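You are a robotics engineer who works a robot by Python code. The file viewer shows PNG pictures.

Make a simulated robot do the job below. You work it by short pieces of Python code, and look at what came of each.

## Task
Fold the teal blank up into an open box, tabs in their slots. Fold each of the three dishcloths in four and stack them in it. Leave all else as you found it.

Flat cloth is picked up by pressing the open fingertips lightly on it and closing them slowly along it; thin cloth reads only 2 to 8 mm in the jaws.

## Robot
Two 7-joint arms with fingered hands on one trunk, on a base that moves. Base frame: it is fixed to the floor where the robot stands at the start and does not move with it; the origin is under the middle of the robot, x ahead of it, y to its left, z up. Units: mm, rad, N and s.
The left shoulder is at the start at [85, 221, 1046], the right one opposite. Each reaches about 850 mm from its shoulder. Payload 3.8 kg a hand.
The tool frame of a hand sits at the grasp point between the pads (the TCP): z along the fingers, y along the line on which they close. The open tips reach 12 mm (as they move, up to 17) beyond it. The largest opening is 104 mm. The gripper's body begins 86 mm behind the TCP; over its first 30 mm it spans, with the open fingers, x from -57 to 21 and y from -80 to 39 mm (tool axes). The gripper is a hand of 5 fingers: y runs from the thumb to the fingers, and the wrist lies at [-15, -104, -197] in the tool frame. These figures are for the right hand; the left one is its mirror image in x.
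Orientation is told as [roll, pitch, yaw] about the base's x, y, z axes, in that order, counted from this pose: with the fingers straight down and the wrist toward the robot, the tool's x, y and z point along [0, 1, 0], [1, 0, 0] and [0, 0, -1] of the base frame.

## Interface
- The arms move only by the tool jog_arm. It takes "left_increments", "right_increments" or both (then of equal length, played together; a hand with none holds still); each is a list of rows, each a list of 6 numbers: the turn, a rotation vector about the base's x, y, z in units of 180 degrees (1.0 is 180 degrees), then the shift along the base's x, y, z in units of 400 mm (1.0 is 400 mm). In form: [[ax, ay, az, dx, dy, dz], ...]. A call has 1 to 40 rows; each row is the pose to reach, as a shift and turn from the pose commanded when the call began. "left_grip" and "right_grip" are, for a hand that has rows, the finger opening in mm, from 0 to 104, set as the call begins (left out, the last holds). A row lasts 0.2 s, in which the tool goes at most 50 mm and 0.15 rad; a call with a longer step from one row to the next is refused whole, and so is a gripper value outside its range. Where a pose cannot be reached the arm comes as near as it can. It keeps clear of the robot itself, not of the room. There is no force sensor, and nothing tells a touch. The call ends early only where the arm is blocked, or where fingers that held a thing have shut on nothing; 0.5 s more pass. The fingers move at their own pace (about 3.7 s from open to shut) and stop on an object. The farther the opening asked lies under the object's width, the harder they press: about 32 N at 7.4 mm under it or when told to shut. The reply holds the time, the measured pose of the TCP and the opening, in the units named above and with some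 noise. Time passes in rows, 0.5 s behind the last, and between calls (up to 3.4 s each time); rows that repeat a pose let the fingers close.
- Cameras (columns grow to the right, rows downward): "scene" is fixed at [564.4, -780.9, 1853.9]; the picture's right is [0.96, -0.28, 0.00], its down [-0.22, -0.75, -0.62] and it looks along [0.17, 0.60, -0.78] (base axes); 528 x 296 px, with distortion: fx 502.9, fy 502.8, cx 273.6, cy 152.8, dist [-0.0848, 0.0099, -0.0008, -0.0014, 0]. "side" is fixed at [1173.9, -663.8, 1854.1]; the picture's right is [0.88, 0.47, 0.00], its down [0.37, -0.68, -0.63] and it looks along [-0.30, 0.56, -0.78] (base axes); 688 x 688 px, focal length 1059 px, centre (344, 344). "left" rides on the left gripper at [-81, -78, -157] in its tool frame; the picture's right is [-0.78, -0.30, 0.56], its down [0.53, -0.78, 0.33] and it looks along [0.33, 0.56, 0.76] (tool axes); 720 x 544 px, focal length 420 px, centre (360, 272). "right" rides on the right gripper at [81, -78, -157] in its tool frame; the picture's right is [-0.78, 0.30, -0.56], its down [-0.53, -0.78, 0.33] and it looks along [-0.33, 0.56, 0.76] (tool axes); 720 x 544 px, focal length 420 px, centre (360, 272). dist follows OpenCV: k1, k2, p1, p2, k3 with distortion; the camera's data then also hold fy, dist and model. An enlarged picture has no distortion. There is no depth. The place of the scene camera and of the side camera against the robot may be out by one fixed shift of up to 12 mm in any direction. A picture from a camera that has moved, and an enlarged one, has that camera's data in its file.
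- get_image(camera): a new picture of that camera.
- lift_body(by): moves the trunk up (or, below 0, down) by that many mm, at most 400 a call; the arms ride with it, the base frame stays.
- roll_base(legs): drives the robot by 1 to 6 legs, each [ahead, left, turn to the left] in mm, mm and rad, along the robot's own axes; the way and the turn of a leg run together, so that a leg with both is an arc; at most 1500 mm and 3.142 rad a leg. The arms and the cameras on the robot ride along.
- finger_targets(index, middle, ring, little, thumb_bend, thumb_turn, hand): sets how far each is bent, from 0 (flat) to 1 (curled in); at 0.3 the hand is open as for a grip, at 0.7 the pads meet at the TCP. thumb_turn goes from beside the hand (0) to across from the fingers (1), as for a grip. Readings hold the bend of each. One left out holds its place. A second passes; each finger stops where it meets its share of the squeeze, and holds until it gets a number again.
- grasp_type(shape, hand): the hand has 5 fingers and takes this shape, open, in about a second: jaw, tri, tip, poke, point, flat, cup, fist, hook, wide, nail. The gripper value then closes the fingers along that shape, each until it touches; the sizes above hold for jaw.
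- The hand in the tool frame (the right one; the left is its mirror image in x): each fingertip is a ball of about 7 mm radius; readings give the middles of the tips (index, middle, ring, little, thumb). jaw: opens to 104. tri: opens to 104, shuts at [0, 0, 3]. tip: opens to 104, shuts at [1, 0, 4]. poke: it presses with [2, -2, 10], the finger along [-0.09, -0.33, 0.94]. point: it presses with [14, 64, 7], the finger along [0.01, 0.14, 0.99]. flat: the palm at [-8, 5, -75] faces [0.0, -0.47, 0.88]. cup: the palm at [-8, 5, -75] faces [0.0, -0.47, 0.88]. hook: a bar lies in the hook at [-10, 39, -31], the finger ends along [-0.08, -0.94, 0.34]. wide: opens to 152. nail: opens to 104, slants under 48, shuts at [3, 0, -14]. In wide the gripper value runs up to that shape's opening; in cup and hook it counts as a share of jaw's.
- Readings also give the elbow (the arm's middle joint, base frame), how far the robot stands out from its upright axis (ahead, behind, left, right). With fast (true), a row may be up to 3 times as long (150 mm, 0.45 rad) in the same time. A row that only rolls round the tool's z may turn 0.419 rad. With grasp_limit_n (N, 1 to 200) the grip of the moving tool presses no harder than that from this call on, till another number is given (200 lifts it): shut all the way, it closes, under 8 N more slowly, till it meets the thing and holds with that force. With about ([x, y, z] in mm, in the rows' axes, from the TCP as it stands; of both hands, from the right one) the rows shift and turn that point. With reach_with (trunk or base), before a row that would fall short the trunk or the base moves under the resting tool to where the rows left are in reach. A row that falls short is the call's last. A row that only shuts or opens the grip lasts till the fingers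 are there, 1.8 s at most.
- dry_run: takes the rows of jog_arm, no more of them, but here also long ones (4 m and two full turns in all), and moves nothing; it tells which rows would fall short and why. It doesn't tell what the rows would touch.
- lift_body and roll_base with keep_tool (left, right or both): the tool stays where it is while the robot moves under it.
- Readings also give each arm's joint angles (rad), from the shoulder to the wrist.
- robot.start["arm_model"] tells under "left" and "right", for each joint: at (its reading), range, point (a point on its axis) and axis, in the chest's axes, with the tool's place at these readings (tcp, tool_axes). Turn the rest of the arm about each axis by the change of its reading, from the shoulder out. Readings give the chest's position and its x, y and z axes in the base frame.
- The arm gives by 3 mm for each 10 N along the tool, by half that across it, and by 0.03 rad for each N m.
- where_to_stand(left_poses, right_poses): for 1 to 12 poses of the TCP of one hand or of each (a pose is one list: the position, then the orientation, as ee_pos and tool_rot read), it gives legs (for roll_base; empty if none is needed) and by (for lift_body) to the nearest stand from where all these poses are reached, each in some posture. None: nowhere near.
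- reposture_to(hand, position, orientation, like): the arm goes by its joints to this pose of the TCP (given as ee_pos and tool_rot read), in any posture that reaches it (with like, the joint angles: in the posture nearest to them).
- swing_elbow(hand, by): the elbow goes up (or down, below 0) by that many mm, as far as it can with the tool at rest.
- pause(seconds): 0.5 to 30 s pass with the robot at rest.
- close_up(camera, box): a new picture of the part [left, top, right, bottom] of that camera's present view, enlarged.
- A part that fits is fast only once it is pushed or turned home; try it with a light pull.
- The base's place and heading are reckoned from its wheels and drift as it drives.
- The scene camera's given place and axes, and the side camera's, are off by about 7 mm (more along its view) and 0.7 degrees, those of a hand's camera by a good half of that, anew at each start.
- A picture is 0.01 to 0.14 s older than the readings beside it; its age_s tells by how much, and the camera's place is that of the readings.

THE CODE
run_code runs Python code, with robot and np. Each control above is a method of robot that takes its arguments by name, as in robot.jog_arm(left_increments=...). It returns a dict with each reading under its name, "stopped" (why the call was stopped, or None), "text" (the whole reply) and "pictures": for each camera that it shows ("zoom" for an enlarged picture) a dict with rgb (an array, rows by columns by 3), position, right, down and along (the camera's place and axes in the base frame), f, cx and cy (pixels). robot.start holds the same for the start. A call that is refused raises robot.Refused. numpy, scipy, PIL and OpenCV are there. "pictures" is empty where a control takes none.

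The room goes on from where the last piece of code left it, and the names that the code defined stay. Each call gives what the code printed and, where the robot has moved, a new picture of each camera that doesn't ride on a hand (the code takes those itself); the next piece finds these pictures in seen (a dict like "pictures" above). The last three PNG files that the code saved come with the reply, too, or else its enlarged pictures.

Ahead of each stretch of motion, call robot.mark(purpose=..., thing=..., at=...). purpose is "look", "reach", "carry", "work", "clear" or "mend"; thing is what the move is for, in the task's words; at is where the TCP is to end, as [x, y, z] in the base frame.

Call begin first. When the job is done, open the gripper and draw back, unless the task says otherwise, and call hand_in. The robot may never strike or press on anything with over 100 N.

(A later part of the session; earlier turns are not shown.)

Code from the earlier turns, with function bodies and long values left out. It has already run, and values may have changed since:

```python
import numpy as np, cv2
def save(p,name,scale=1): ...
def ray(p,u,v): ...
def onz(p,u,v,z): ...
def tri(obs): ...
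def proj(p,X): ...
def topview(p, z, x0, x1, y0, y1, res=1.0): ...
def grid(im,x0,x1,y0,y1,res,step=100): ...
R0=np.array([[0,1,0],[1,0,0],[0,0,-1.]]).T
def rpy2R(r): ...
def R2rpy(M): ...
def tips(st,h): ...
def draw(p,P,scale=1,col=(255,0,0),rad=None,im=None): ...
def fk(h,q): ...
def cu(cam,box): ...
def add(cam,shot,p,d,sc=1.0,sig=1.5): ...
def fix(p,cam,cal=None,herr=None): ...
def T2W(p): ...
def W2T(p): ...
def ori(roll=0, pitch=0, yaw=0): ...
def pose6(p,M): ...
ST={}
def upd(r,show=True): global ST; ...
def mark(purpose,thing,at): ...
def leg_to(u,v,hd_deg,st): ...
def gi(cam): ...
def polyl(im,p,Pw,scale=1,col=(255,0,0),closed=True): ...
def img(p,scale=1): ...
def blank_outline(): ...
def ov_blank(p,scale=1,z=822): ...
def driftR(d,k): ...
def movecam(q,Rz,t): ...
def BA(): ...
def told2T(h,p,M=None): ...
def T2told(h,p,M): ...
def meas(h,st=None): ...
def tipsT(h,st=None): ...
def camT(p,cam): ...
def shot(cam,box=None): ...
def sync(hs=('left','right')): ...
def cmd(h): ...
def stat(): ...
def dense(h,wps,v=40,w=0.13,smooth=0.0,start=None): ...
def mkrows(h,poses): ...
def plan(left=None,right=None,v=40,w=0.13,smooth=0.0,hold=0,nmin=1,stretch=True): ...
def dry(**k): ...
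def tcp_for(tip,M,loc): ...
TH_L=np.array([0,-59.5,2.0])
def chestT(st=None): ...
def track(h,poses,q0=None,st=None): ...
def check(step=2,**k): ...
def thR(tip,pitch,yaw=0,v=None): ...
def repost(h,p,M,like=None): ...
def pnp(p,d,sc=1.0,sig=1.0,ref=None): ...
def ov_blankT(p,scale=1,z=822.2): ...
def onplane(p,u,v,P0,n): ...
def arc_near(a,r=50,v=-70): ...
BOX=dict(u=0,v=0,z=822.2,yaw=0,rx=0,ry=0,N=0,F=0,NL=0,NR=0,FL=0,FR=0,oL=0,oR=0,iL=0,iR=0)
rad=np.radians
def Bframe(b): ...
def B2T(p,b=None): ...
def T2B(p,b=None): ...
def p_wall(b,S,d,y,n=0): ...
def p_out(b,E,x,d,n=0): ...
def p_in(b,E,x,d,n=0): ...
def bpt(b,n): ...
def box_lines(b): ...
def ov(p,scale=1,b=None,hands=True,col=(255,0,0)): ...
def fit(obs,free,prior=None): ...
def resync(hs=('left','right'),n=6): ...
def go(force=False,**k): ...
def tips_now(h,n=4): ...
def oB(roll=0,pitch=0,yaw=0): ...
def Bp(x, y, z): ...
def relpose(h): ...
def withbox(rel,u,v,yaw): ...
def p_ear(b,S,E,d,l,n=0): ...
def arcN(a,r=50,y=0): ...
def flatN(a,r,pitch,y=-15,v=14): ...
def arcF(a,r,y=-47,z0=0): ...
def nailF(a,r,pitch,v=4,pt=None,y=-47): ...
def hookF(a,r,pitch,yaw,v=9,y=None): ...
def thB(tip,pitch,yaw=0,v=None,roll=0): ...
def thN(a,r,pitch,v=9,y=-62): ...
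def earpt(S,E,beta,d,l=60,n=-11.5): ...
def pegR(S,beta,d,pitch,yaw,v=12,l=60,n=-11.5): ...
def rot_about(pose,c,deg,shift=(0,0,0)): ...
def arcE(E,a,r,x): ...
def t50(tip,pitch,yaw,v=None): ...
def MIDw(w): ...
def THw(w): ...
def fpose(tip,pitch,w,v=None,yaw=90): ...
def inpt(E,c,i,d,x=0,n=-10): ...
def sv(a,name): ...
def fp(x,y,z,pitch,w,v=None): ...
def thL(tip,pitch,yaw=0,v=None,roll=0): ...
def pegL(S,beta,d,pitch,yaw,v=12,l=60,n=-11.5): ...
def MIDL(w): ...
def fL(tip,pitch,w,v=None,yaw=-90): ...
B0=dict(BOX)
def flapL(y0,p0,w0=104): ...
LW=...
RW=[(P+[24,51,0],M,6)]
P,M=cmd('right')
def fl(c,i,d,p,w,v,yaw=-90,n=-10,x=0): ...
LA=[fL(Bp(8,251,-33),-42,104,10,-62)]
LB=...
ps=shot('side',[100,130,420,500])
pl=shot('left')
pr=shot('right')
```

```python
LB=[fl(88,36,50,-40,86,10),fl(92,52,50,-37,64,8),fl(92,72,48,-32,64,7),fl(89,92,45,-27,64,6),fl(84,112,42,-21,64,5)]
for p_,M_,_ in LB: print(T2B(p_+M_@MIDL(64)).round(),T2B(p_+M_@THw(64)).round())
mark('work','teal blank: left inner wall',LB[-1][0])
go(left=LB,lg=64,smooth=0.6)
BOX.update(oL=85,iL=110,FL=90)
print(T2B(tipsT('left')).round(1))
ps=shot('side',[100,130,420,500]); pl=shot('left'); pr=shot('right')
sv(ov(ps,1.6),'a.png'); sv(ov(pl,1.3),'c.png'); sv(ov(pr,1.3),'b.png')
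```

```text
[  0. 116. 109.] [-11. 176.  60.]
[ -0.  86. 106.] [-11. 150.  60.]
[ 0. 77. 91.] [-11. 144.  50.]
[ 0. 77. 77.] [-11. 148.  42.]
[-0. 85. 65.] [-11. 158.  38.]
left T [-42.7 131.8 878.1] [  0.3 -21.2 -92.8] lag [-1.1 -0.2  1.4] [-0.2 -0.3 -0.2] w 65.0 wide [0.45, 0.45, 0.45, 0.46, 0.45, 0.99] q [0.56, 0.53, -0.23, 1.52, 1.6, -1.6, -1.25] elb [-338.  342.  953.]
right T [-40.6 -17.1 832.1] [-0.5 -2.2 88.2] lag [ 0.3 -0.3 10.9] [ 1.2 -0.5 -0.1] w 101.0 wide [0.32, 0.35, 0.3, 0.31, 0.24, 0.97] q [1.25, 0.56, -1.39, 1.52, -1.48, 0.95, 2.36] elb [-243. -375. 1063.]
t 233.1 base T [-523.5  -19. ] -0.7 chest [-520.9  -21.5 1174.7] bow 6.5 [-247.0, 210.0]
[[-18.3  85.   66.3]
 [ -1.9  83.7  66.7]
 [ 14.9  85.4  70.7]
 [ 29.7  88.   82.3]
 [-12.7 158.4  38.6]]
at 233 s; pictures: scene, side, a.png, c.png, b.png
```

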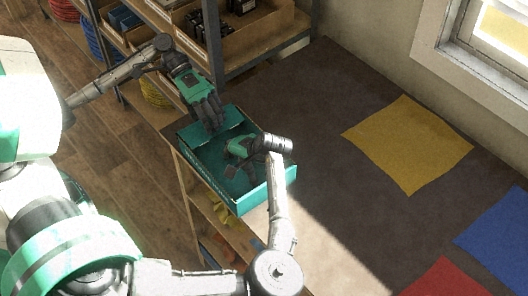

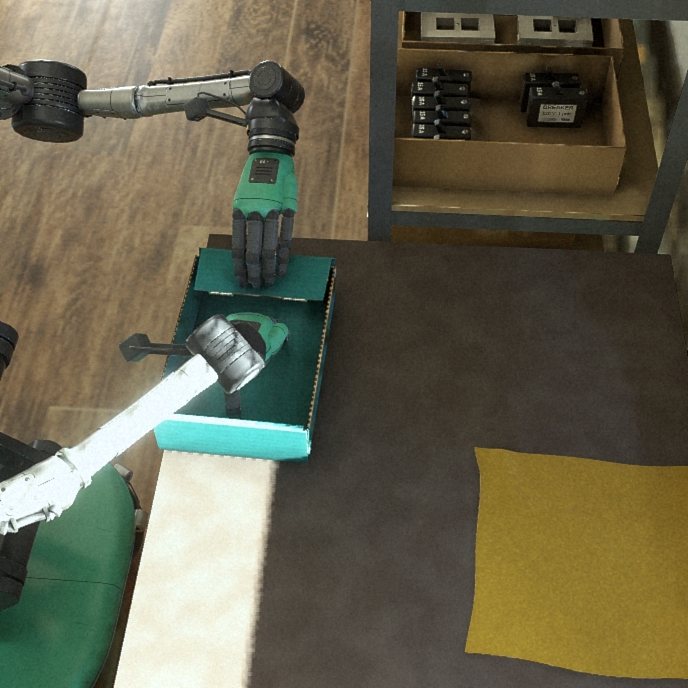

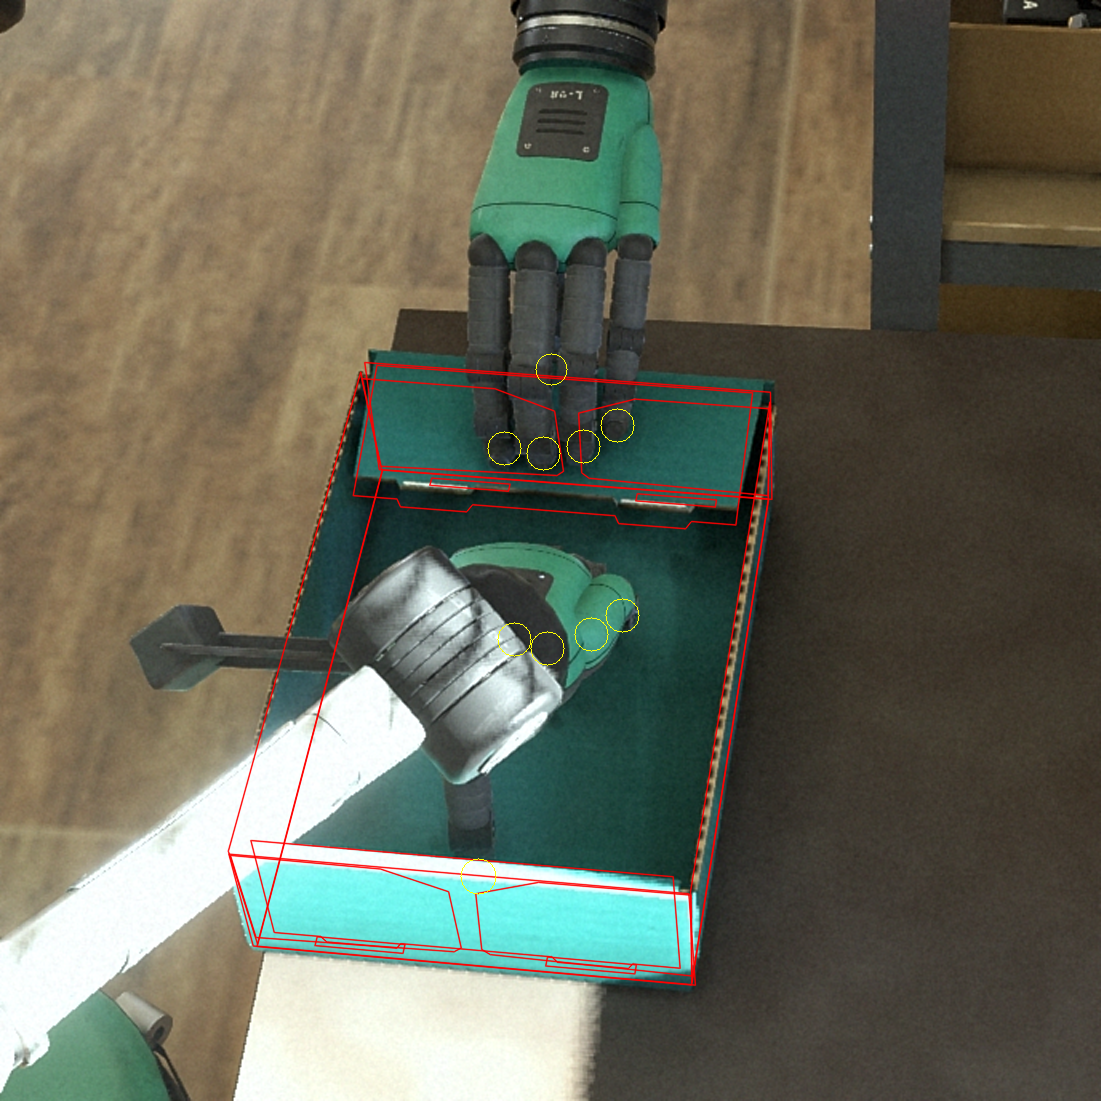

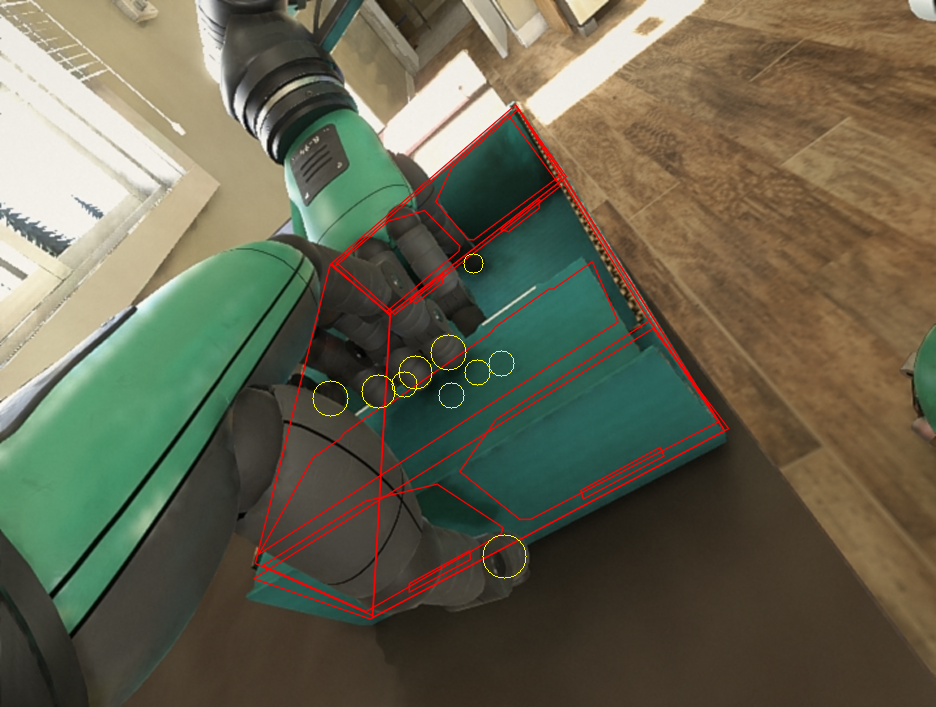

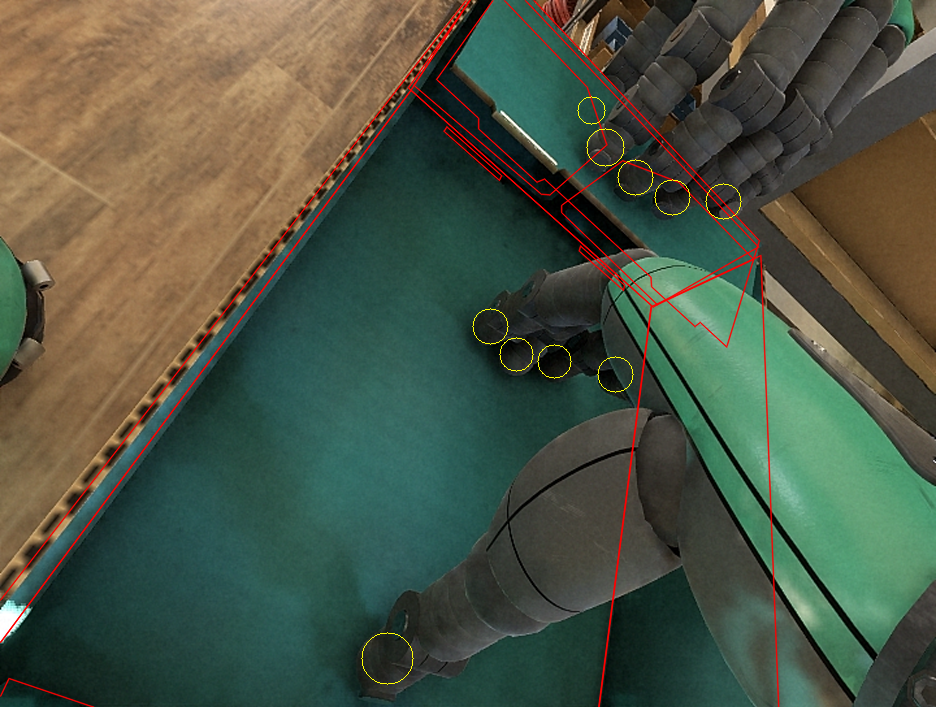

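```python
w1=fl(82,130,41,-14,42,20,n=-8)
mark('work','teal blank: left inner wall',w1[0])
go(left=[w1],lg=40,nmin=5,show=False)
go(left=[fl(84,146,41,-7,38,3.5,n=-8),fl(86,158,41,-3,32,3,n=-8)],lg=22,show=True)
print(T2B(tipsT('left')).round(1),T2B(meas('left')[0]))
mark('work','teal blank: left tabs',Bp(-11,127,30))
go(left=[(Bp(-11.2,123,30),oB(0,-2,-90),1.5),(Bp(-11.2,128,31),oB(0,-6,-90),1.2)],lg=0,hold=3)
BOX.update(oL=90,iL=180)
print(T2B(tipsT('left')).round(1))
ps=shot('side',[130,190,370,400]); pr=shot('right',[280,20,520,220])
sv(img(ps,1.4),'a.png'); sv(img(pr,1.3),'b.png')
```

```text
left T [-42.8 130.7 858.9] [  0.3  -3.2 -92.7] lag [-1.1 -0.9  3. ] [-0.2 -0.3 -0.2] w 24.8 wide [0.61, 0.61, 0.62, 0.64, 0.62, 1.0] q [0.64, 0.56, -0.4, 1.61, 1.36, -1.6, -1.11] elb [-324.  345.  965.]
right T [-40.8 -16.8 832. ] [-0.5 -2.1 88.2] lag [ 0.1 -0.  10.8] [ 1.1 -0.5 -0.1] w 100.8 wide [0.32, 0.35, 0.3, 0.31, 0.25, 0.97] q [1.25, 0.56, -1.39, 1.52, -1.48, 0.96, 2.37] elb [-242. -375. 1063.]
t 236.3 base T [-523.5  -19. ] -0.7 chest [-520.9  -21.4 1174.8] bow 6.5 [-247.0, 210.0]
[[-18.1 101.5  33.5]
 [ -1.6 100.9  35.5]
 [ 14.7 103.3  37.8]
 [ 29.7 103.1  50.5]
 [-12.6 137.   33.4]] [-12.3 121.1  36.7]
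left T [-42.  136.8 857.4] [  0.3  -6.1 -92.9] lag [-0.6 -0.7  4.2] [-0.1 -0.3 -0.4] w 19.2 wide [0.63, 0.63, 0.64, 0.66, 0.64, 1.0] q [0.63, 0.56, -0.37, 1.59, 1.41, -1.6, -1.15] elb [-327.  347.  964.]
right T [-39.9 -14.8 831.7] [-0.6 -1.8 88.1] lag [ 1.   1.9 10.5] [ 0.8 -0.7 -0.2] w 100.5 wide [0.32, 0.3, 0.3, 0.31, 0.17, 0.97] q [1.25, 0.55, -1.4, 1.51, -1.49, 0.96, 2.37] elb [-242. -374. 1064.]
t 238.9 base T [-523.5  -18.9] -0.7 chest [-520.7  -20.7 1174.9] bow 6.5 [-247.0, 210.0]
[[-18.4 110.   32.7]
 [ -0.7 110.3  33.9]
 [ 16.5 111.   36.9]
 [ 30.3 113.2  49.5]
 [-11.9 137.6  33.4]]
at 239 s; pictures: scene, side, a.png, b.png
```

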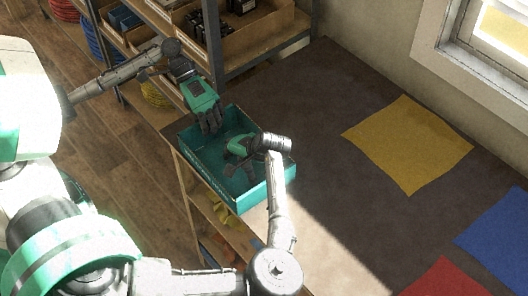

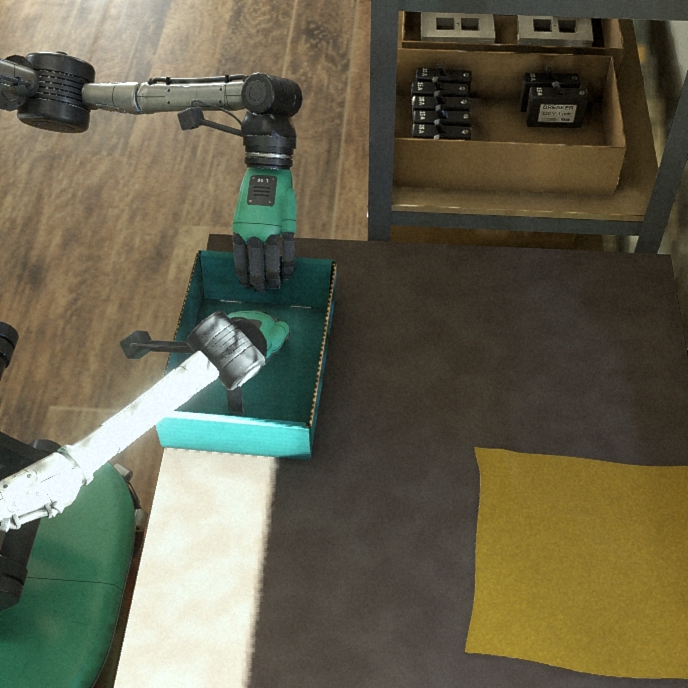

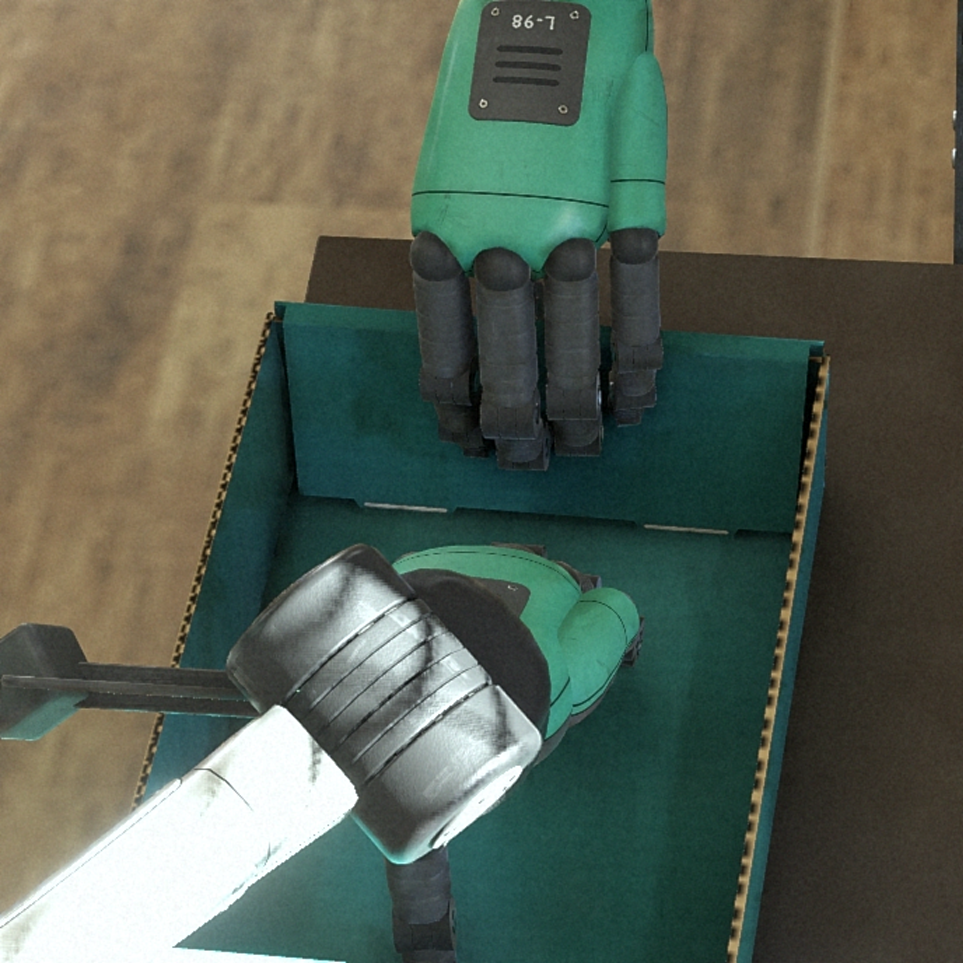

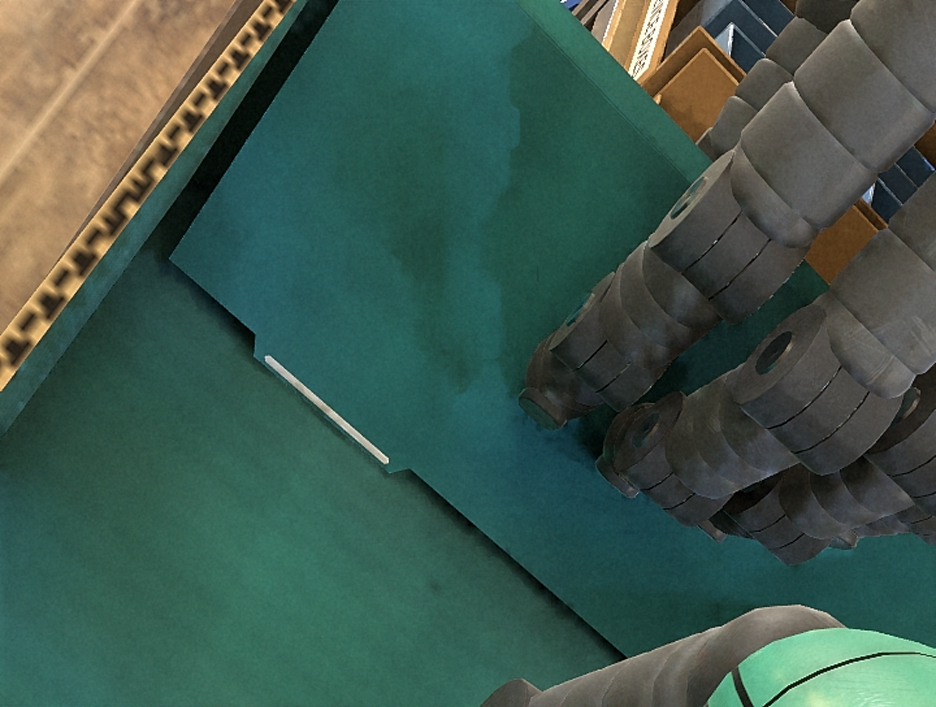

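```python
go(left=[(Bp(-11.2,128.5,36),oB(0,-7,-90),2.5),(Bp(-11.2,129,39.5),oB(0,-10,-90),1.2)],hold=2)
print(T2B(tipsT('left')).round(1))
ps=shot('side',[130,190,370,400]); pr=shot('right',[280,20,520,220])
sv(img(ps,1.4),'a.png'); sv(img(pr,1.3),'b.png')
```

```text
left T [-41.9 138.1 858.8] [ -0.2  -9.8 -92.6] lag [-0.6 -0.4 -2.9] [ 0.2  0.2 -0.2] w 17.0 wide [0.63, 0.63, 0.64, 0.66, 0.64, 1.0] q [0.61, 0.56, -0.33, 1.57, 1.46, -1.6, -1.18] elb [-332.  347.  961.]
right T [-39.8 -15.5 832. ] [-0.4 -1.5 88.2] lag [ 1.2  1.3 10.8] [ 0.5 -0.4 -0.1] w 101.0 wide [0.35, 0.29, 0.3, 0.31, 0.31, 0.97] q [1.25, 0.55, -1.4, 1.52, -1.49, 0.96, 2.38] elb [-241. -374. 1065.]
t 240.8 base T [-523.5  -19. ] -0.7 chest [-519.6  -20.9 1174.7] bow 6.6 [-247.0, 210.0]
[[-20.2 112.8  35.6]
 [ -0.7 111.6  36.3]
 [ 14.7 112.9  39.5]
 [ 30.5 115.6  51.4]
 [-13.1 139.4  33.9]]
at 241 s; pictures: scene, side, a.png, b.png
```

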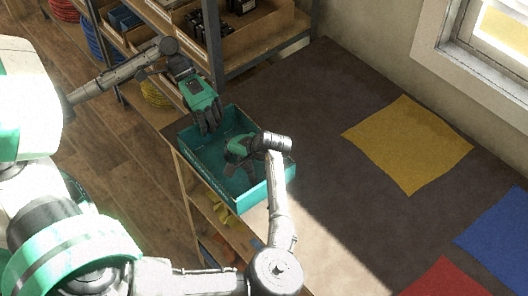

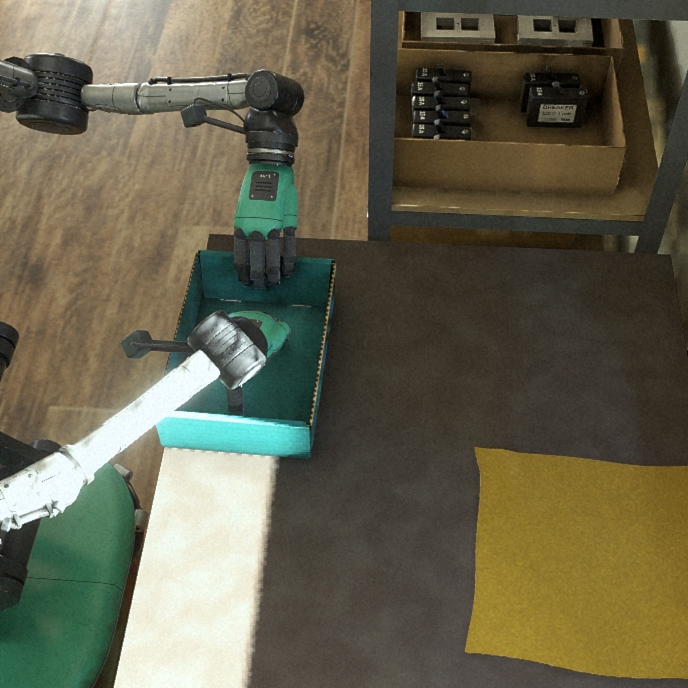

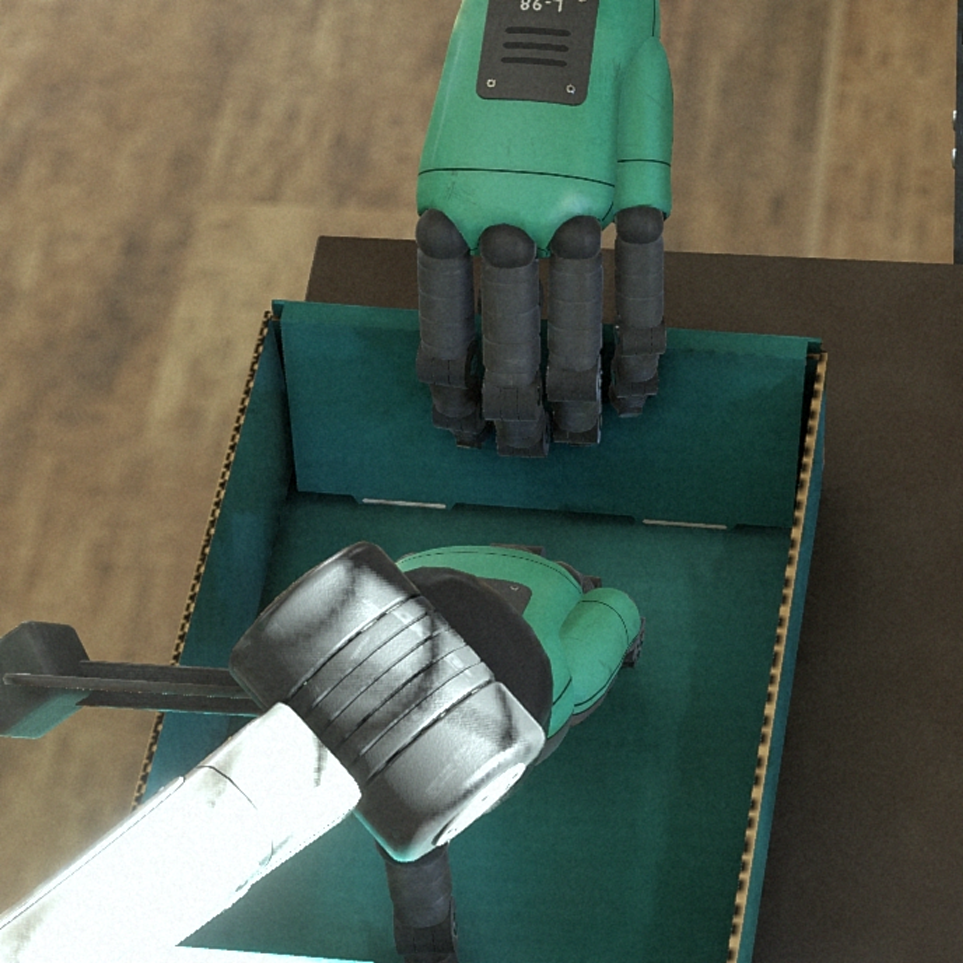

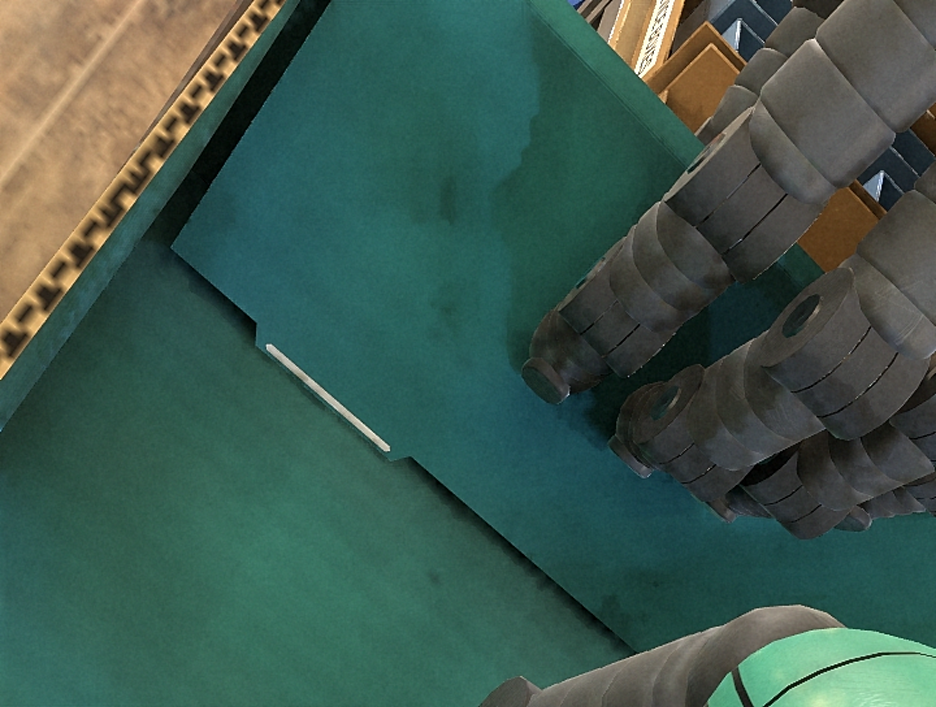

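```python
print(tips_now('left').round(1))
pr=shot('right',[280,20,520,220]); sv(ov(pr,1.3,hands=False),'b.png')
z=shot('left'); sv(ov(z,1.3),'c.png')
print(ST['text'])
```

```text
[[ -8.8  16.1   3.3]
 [ 10.3  17.2   2.4]
 [ 25.9  16.2  -0.5]
 [ 41.3  15.  -12.2]
 [ -2.2 -10.8   0.5]]
time_s: 240.8
left_ee_pos: [621.7, 88.8, 858.2]
left_tool_rot: [-0.004, -0.171, -1.189]
left_width: 17.0
left_shape: wide
left_bend: [0.63, 0.63, 0.64, 0.66, 0.64, 1.0]
left_fingertips: [[-8.4, 15.4, 3.7], [11.1, 16.7, 3.1], [26.5, 15.9, -0.3], [42.2, 15.2, -12.6], [-1.4, -11.1, 0.8]]
left_joint angles: [0.606, 0.564, -0.33, 1.567, 1.461, -1.597, -1.182]
left_elbow: [269.9, 163.2, 960.9]
right_ee_pos: [691.2, -46.4, 834.5]
right_tool_rot: [-0.007, -0.026, 1.967]
right_width: 101.0
right_shape: wide
right_bend: [0.35, 0.29, 0.3, 0.31, 0.31, 0.97]
right_fingertips: [[5.8, 53.4, 4.0], [-9.4, 61.5, 2.9], [-26.9, 59.8, 0.9], [-42.3, 55.8, -19.3], [-0.6, -58.2, 2.0]]
right_joint angles: [1.255, 0.553, -1.395, 1.515, -1.489, 0.96, 2.375]
right_elbow: [651.2, -455.1, 1065.0]
left joints allow a turn about the tool's z of: [2.094, -2.793]
trunk travel left (down, up): [-247.0, 210.0]
robot x, y, heading: [247.2, -249.3, 0.415]
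stands out: [550.0, 370.0, 440.0, 420.0]
chest position: [251.5, -249.4, 1174.7]
chest axes: [[0.9086, 0.4016, -0.1149], [-0.4042, 0.9147, 0.0007], [0.1053, 0.0458, 0.9934]]
at 241 s; pictures: scene, side, b.png, c.png
```

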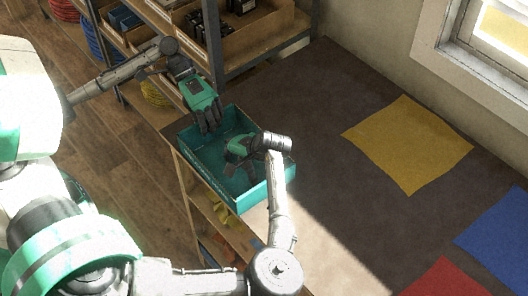

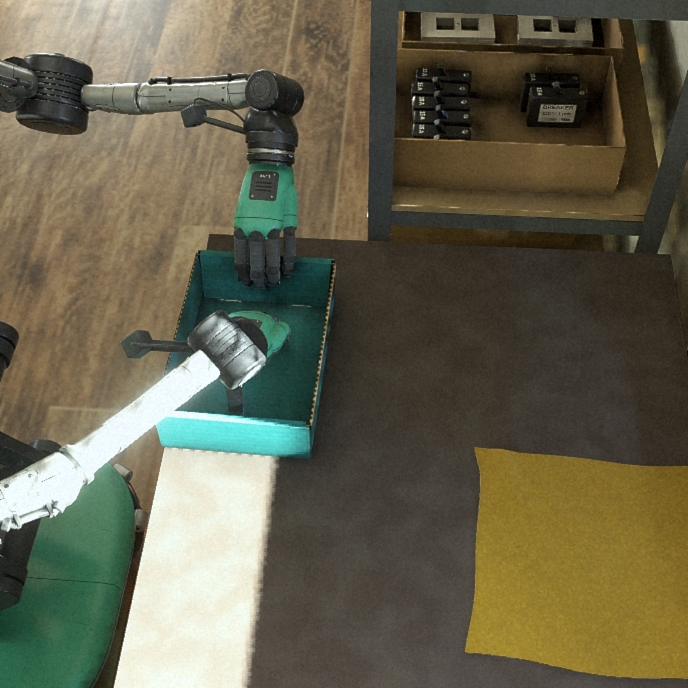

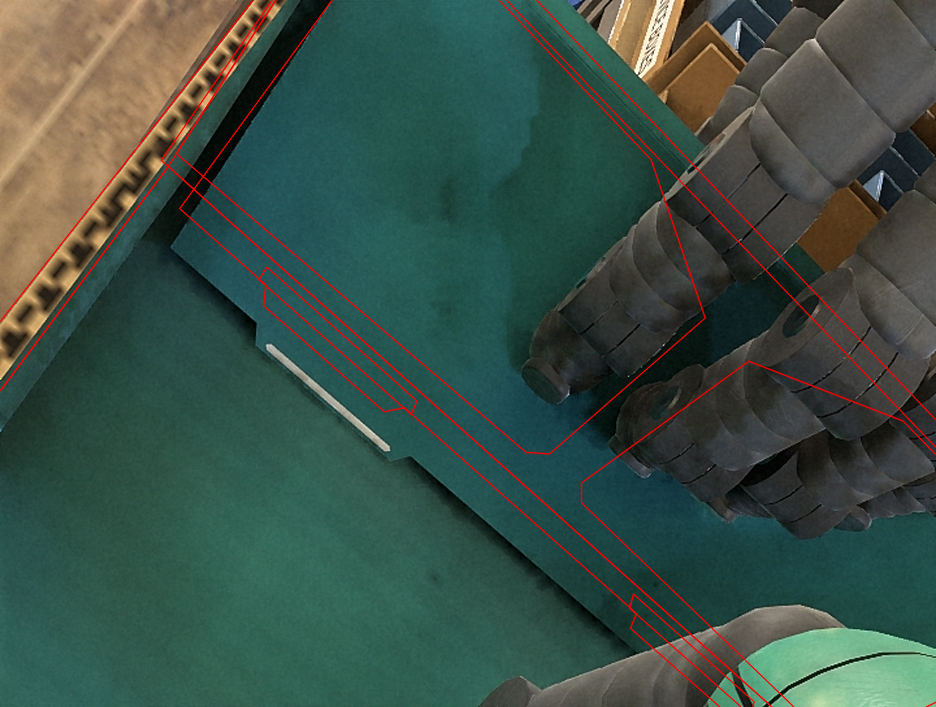

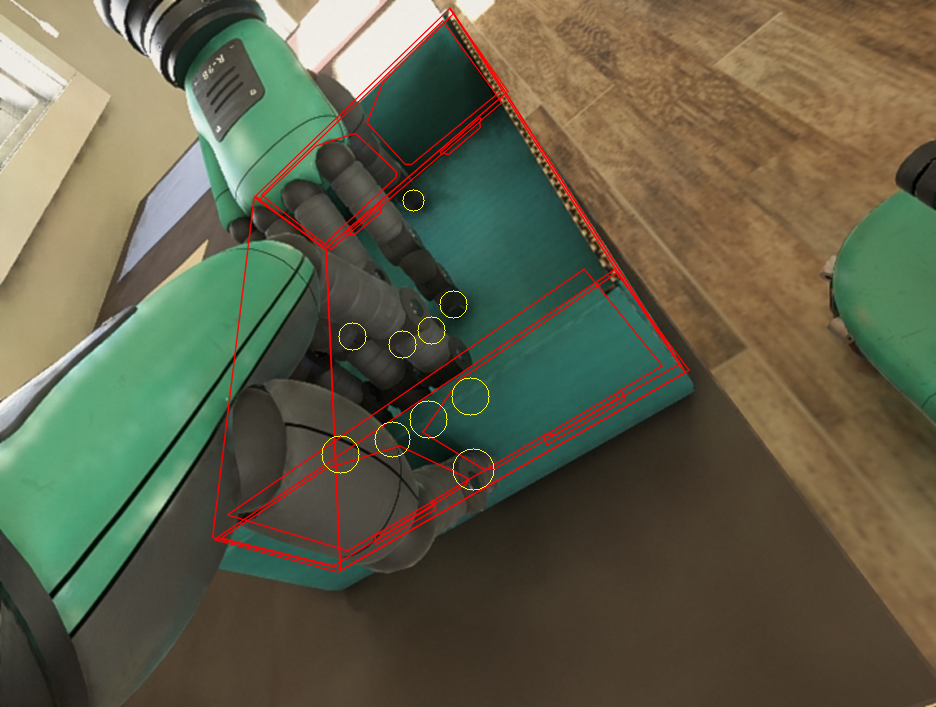

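```python
BOX['v']+=2
mark('mend','teal blank: left tabs',Bp(-11,121,23))
go(left=[(Bp(-11.2,123,36),oB(0,-7,-90),3),(Bp(-11.2,120,23),oB(0,-1,-90),4)],lg=24)
print(T2B(tipsT('left')).round(1))
mark('work','teal blank: left tabs',Bp(-11,127,27))
go(left=[(Bp(-11.2,123,25),oB(0,-3,-90),1.5),(Bp(-11.2,127,28),oB(0,-7,-90),1.2)],lg=0,hold=3)
print(T2B(tipsT('left')).round(1))
ps=shot('side',[130,190,370,400]); pr=shot('right',[280,20,520,220])
sv(img(ps,1.4),'a.png'); sv(img(pr,1.3),'b.png')
```

```text
left T [-42.4 133.5 850.7] [  0.3  -1.1 -92.6] lag [-0.6  2.   5.5] [-0.1 -0.3 -0.1] w 24.0 wide [0.63, 0.62, 0.63, 0.64, 0.61, 1.0] q [0.65, 0.56, -0.42, 1.61, 1.33, -1.6, -1.1] elb [-323.  345.  966.]
right T [-40.3 -14.6 831.9] [-0.6 -1.9 88.1] lag [ 0.7  2.2 10.7] [ 0.9 -0.7 -0.2] w 104.5 wide [0.32, 0.3, 0.3, 0.31, 0.34, 0.97] q [1.25, 0.56, -1.39, 1.51, -1.48, 0.96, 2.37] elb [-241. -374. 1064.]
t 242.6 base T [-523.5  -18.9] -0.7 chest [-521.3  -20.1 1174.9] bow 6.5 [-247.0, 210.0]
[[-17.9 104.9  25.1]
 [ -0.8 104.6  26.7]
 [ 14.5 106.   29.2]
 [ 31.  103.5  40.5]
 [-11.8 137.8  25.8]]
left T [-42.1 141.  847.4] [ -0.1  -6.8 -92.7] lag [-0.6  2.4 -2.8] [ 0.2  0.1 -0.2] w 11.2 wide [0.68, 0.68, 0.67, 0.67, 0.66, 1.0] q [0.61, 0.57, -0.36, 1.57, 1.42, -1.59, -1.18] elb [-330.  347.  962.]
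right T [-39.8 -13.9 831.6] [-0.5 -1.9 88.2] lag [ 1.1  2.8 10.4] [ 0.9 -0.5 -0.1] w 102.5 wide [0.32, 0.3, 0.3, 0.31, 0.19, 0.98] q [1.25, 0.55, -1.39, 1.51, -1.48, 0.96, 2.37] elb [-241. -374. 1064.]
t 244.9 base T [-523.5  -19. ] -0.7 chest [-519.9  -19.7 1174.6] bow 6.6 [-247.0, 210.0]
[[-18.5 117.8  22.4]
 [ -0.7 117.   24.4]
 [ 14.9 117.8  27.4]
 [ 31.2 118.2  39.4]
 [-11.8 136.3  25. ]]
at 245 s; pictures: scene, side, a.png, b.png
```

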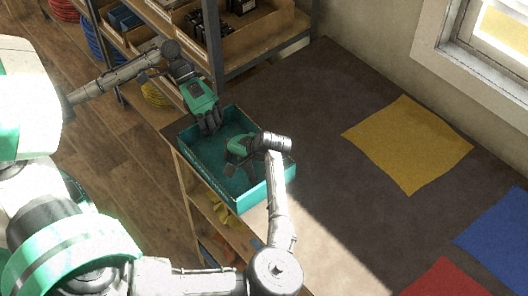

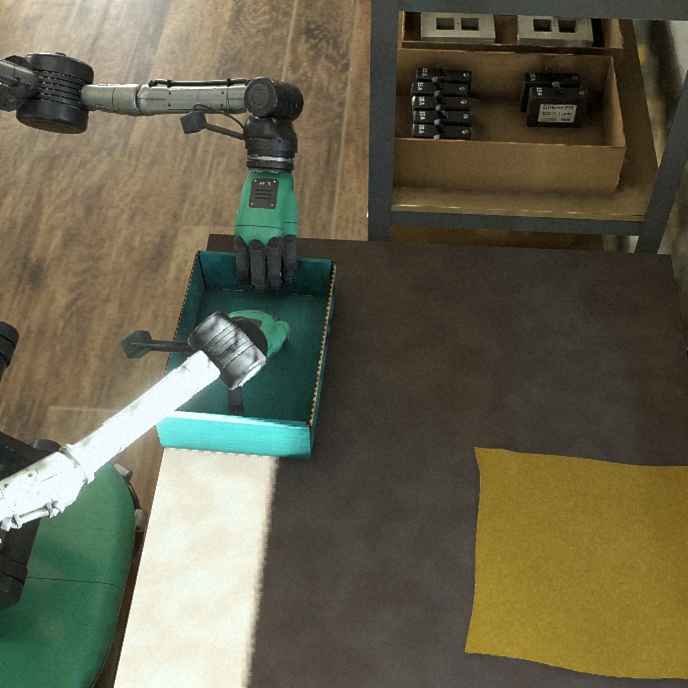

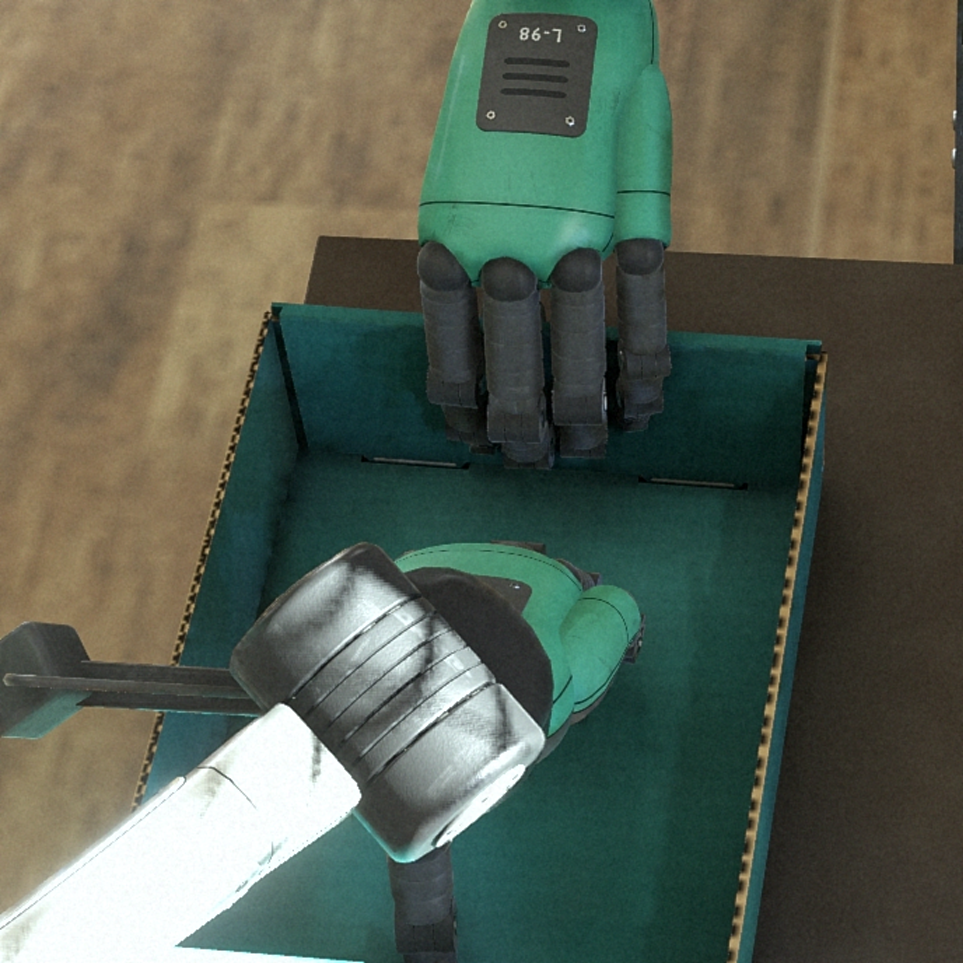

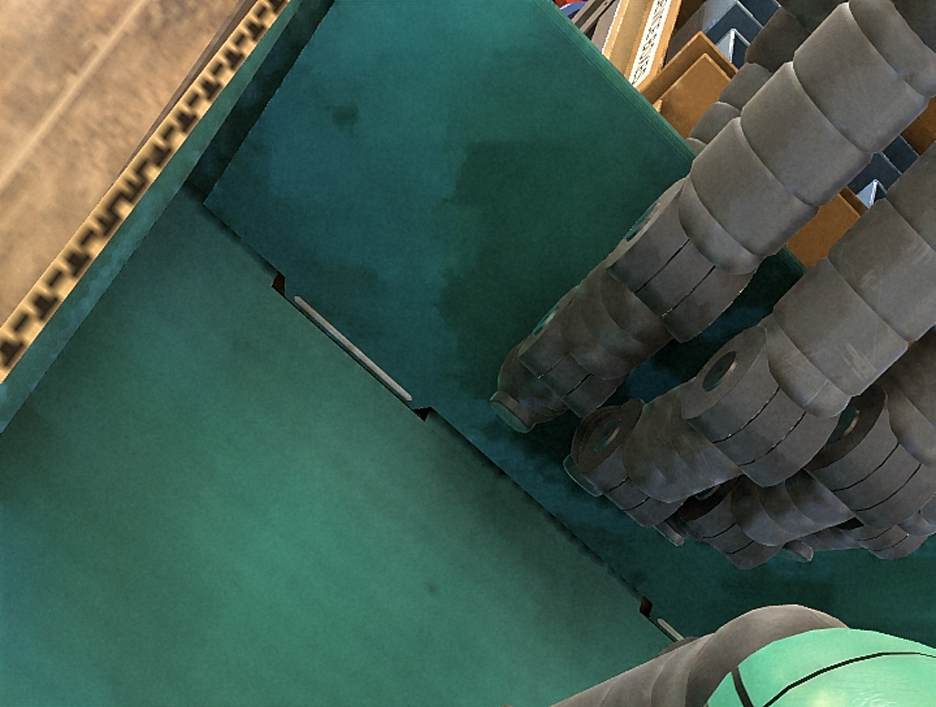

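```python
go(left=[(Bp(-11.2,128,22),oB(0,-1,-90),2.5),(Bp(-11.2,127,18),oB(0,2,-90),2)],show=True)
go(left=[(Bp(-11.2,127,21),oB(0,1,-90),1)],lg=26,nmin=4)
print(T2B(tipsT('left')).round(1))
ps=shot('side',[130,190,370,400]); pr=shot('right',[280,20,520,220])
sv(img(ps,1.4),'a.png'); sv(img(pr,1.3),'b.png')
```

```text
left T [-41.3 140.3 846.4] [  0.2   1.6 -92.7] lag [0.2 1.7 6.2] [-0.4 -0.2 -0.2] w 11.0 wide [0.68, 0.68, 0.68, 0.68, 0.66, 1.0] q [0.66, 0.57, -0.44, 1.61, 1.3, -1.61, -1.1] elb [-321.  346.  968.]
right T [-40.3 -14.  831.6] [-0.6 -1.9 88.2] lag [ 0.6  2.7 10.4] [ 0.9 -0.6 -0.1] w 102.2 wide [0.32, 0.3, 0.3, 0.31, 0.19, 0.99] q [1.25, 0.55, -1.39, 1.51, -1.48, 0.96, 2.37] elb [-241. -373. 1064.]
t 246.2 base T [-523.5  -18.9] -0.7 chest [-521.  -20. 1175.] bow 6.5 [-247.0, 210.0]
left T [-41.9 139.4 843.3] [  0.    1.2 -92.7] lag [-0.4  0.9  0.1] [ 0.2 -0.  -0.2] w 27.2 wide [0.61, 0.61, 0.6, 0.6, 0.59, 1.0] q [0.65, 0.57, -0.44, 1.61, 1.31, -1.61, -1.1] elb [-322.  346.  967.]
right T [-40.1 -14.1 831.7] [-0.5 -1.8 88.2] lag [ 0.9  2.6 10.5] [ 0.8 -0.5 -0.1] w 102.2 wide [0.32, 0.3, 0.3, 0.31, 0.2, 0.98] q [1.25, 0.55, -1.39, 1.51, -1.48, 0.96, 2.37] elb [-241. -373. 1064.]
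t 247.4 base T [-523.5  -19. ] -0.7 chest [-520.   -20.3 1174.5] bow 6.6 [-247.0, 210.0]
[[-18.  108.6  16.5]
 [ -1.2 108.8  17. ]
 [ 16.4 107.4  20.9]
 [ 30.9 106.2  33. ]
 [-11.6 149.1  19.4]]
at 247 s; pictures: scene, side, a.png, b.png
```

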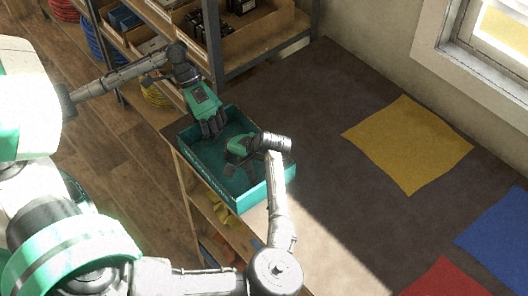

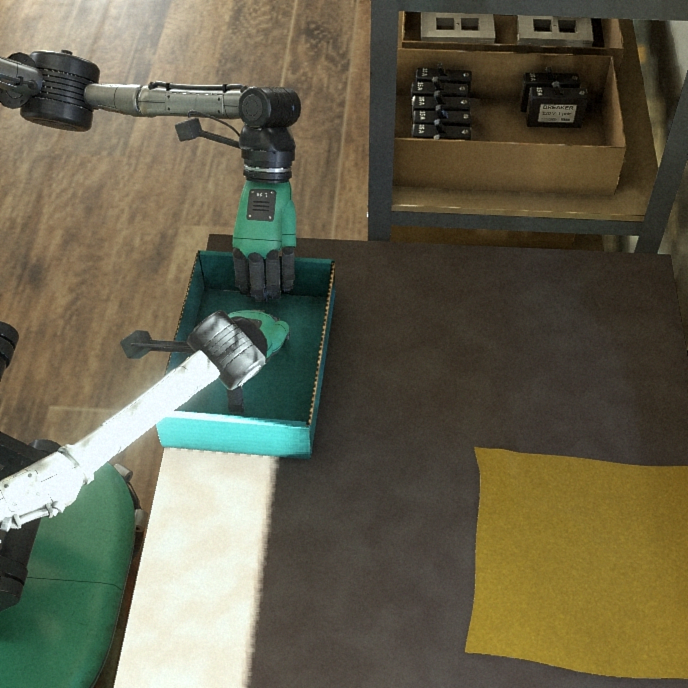

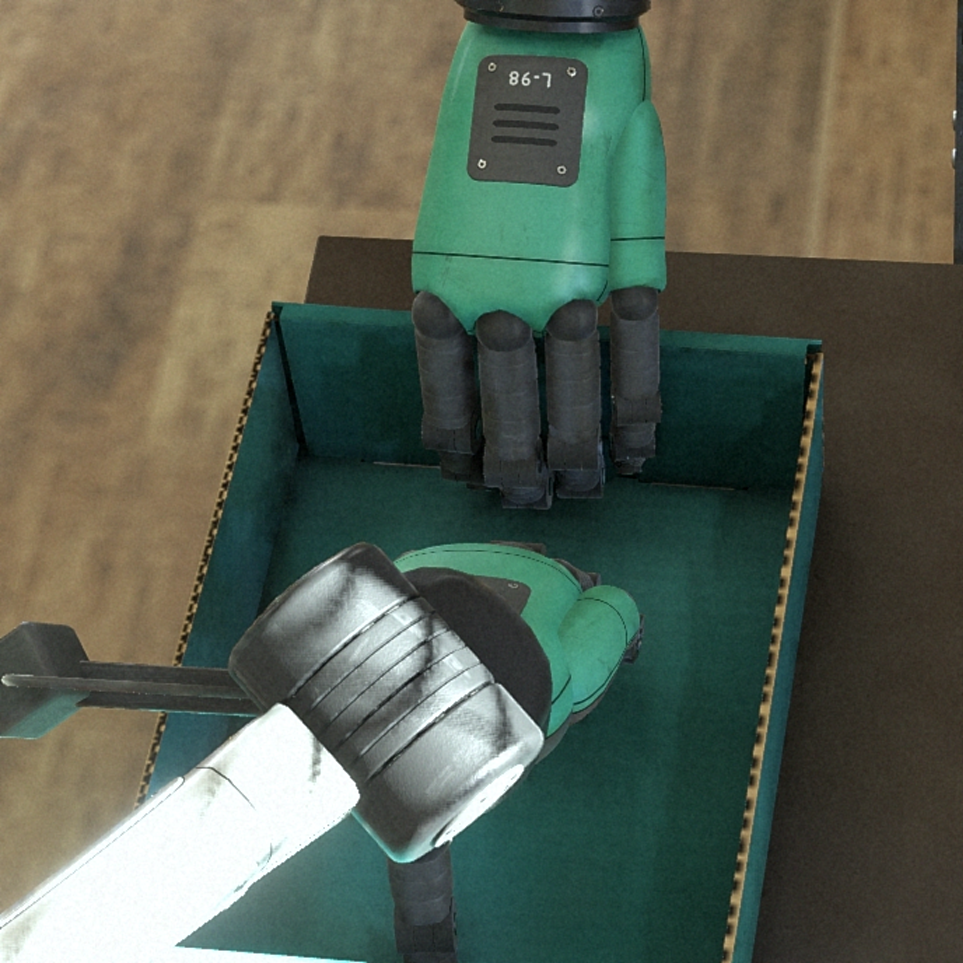

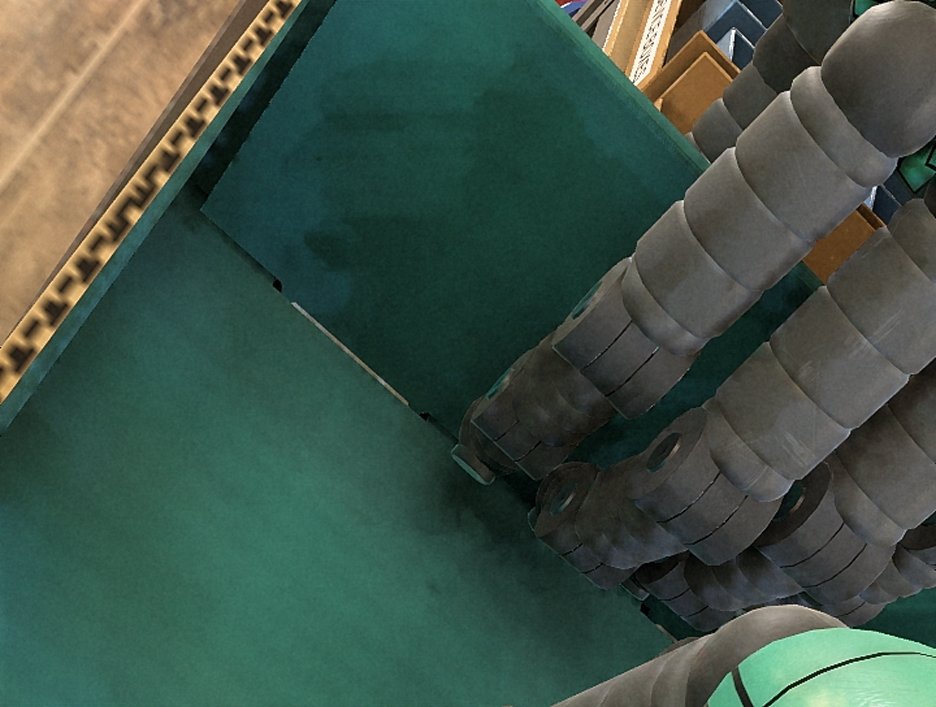

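```python
def fpl(x,y,z,pitch,w,v=None): return fL(Bp(x,y,z),pitch,w,v)
wp=[fpl(2,105,45,0,27,20),fpl(6,105,76,-4,27,20),fpl(8,113,84,-6,27,12),fpl(8,122,81,-6,27,8),fpl(8,122,70,-6,27,5),fpl(8,123,61,-6,27,4),fpl(8,125,53,-6,27,3)]
mark('work','teal blank: left tabs',wp[-1][0])
go(left=wp,smooth=0.4)
print(T2B(tipsT('left')).round(1))
ps=shot('side',[130,190,370,400]); pr=shot('right',[280,20,520,220])
sv(img(ps,1.4),'a.png'); sv(img(pr,1.3),'b.png')
```

```text
left T [-33.5 154.1 892.4] [  1.2  -7.4 -93. ] lag [-0.8 -2.9 15.3] [-1.4 -1.1 -0.4] w 26.2 wide [0.6, 0.62, 0.6, 0.6, 0.61, 1.0] q [0.68, 0.59, -0.32, 1.57, 1.46, -1.65, -1.15] elb [-318.  353.  976.]
right T [-41.2 -14.8 831.8] [-0.7 -1.8 88.1] lag [-0.2  1.9 10.6] [ 0.8 -0.7 -0.1] w 102.2 wide [0.32, 0.3, 0.3, 0.31, 0.2, 0.99] q [1.25, 0.55, -1.4, 1.51, -1.49, 0.96, 2.37] elb [-241. -373. 1064.]
t 250.6 base T [-523.5  -19. ] -0.7 chest [-523.1  -21.4 1174.9] bow 6.4 [-247.0, 210.0]
[[ -9.3 122.2  69.4]
 [  6.7 124.   70.8]
 [ 24.  122.5  73.6]
 [ 38.2 123.1  86.1]
 [ -3.8 163.1  64.7]]
at 251 s; pictures: scene, side, a.png, b.png
```

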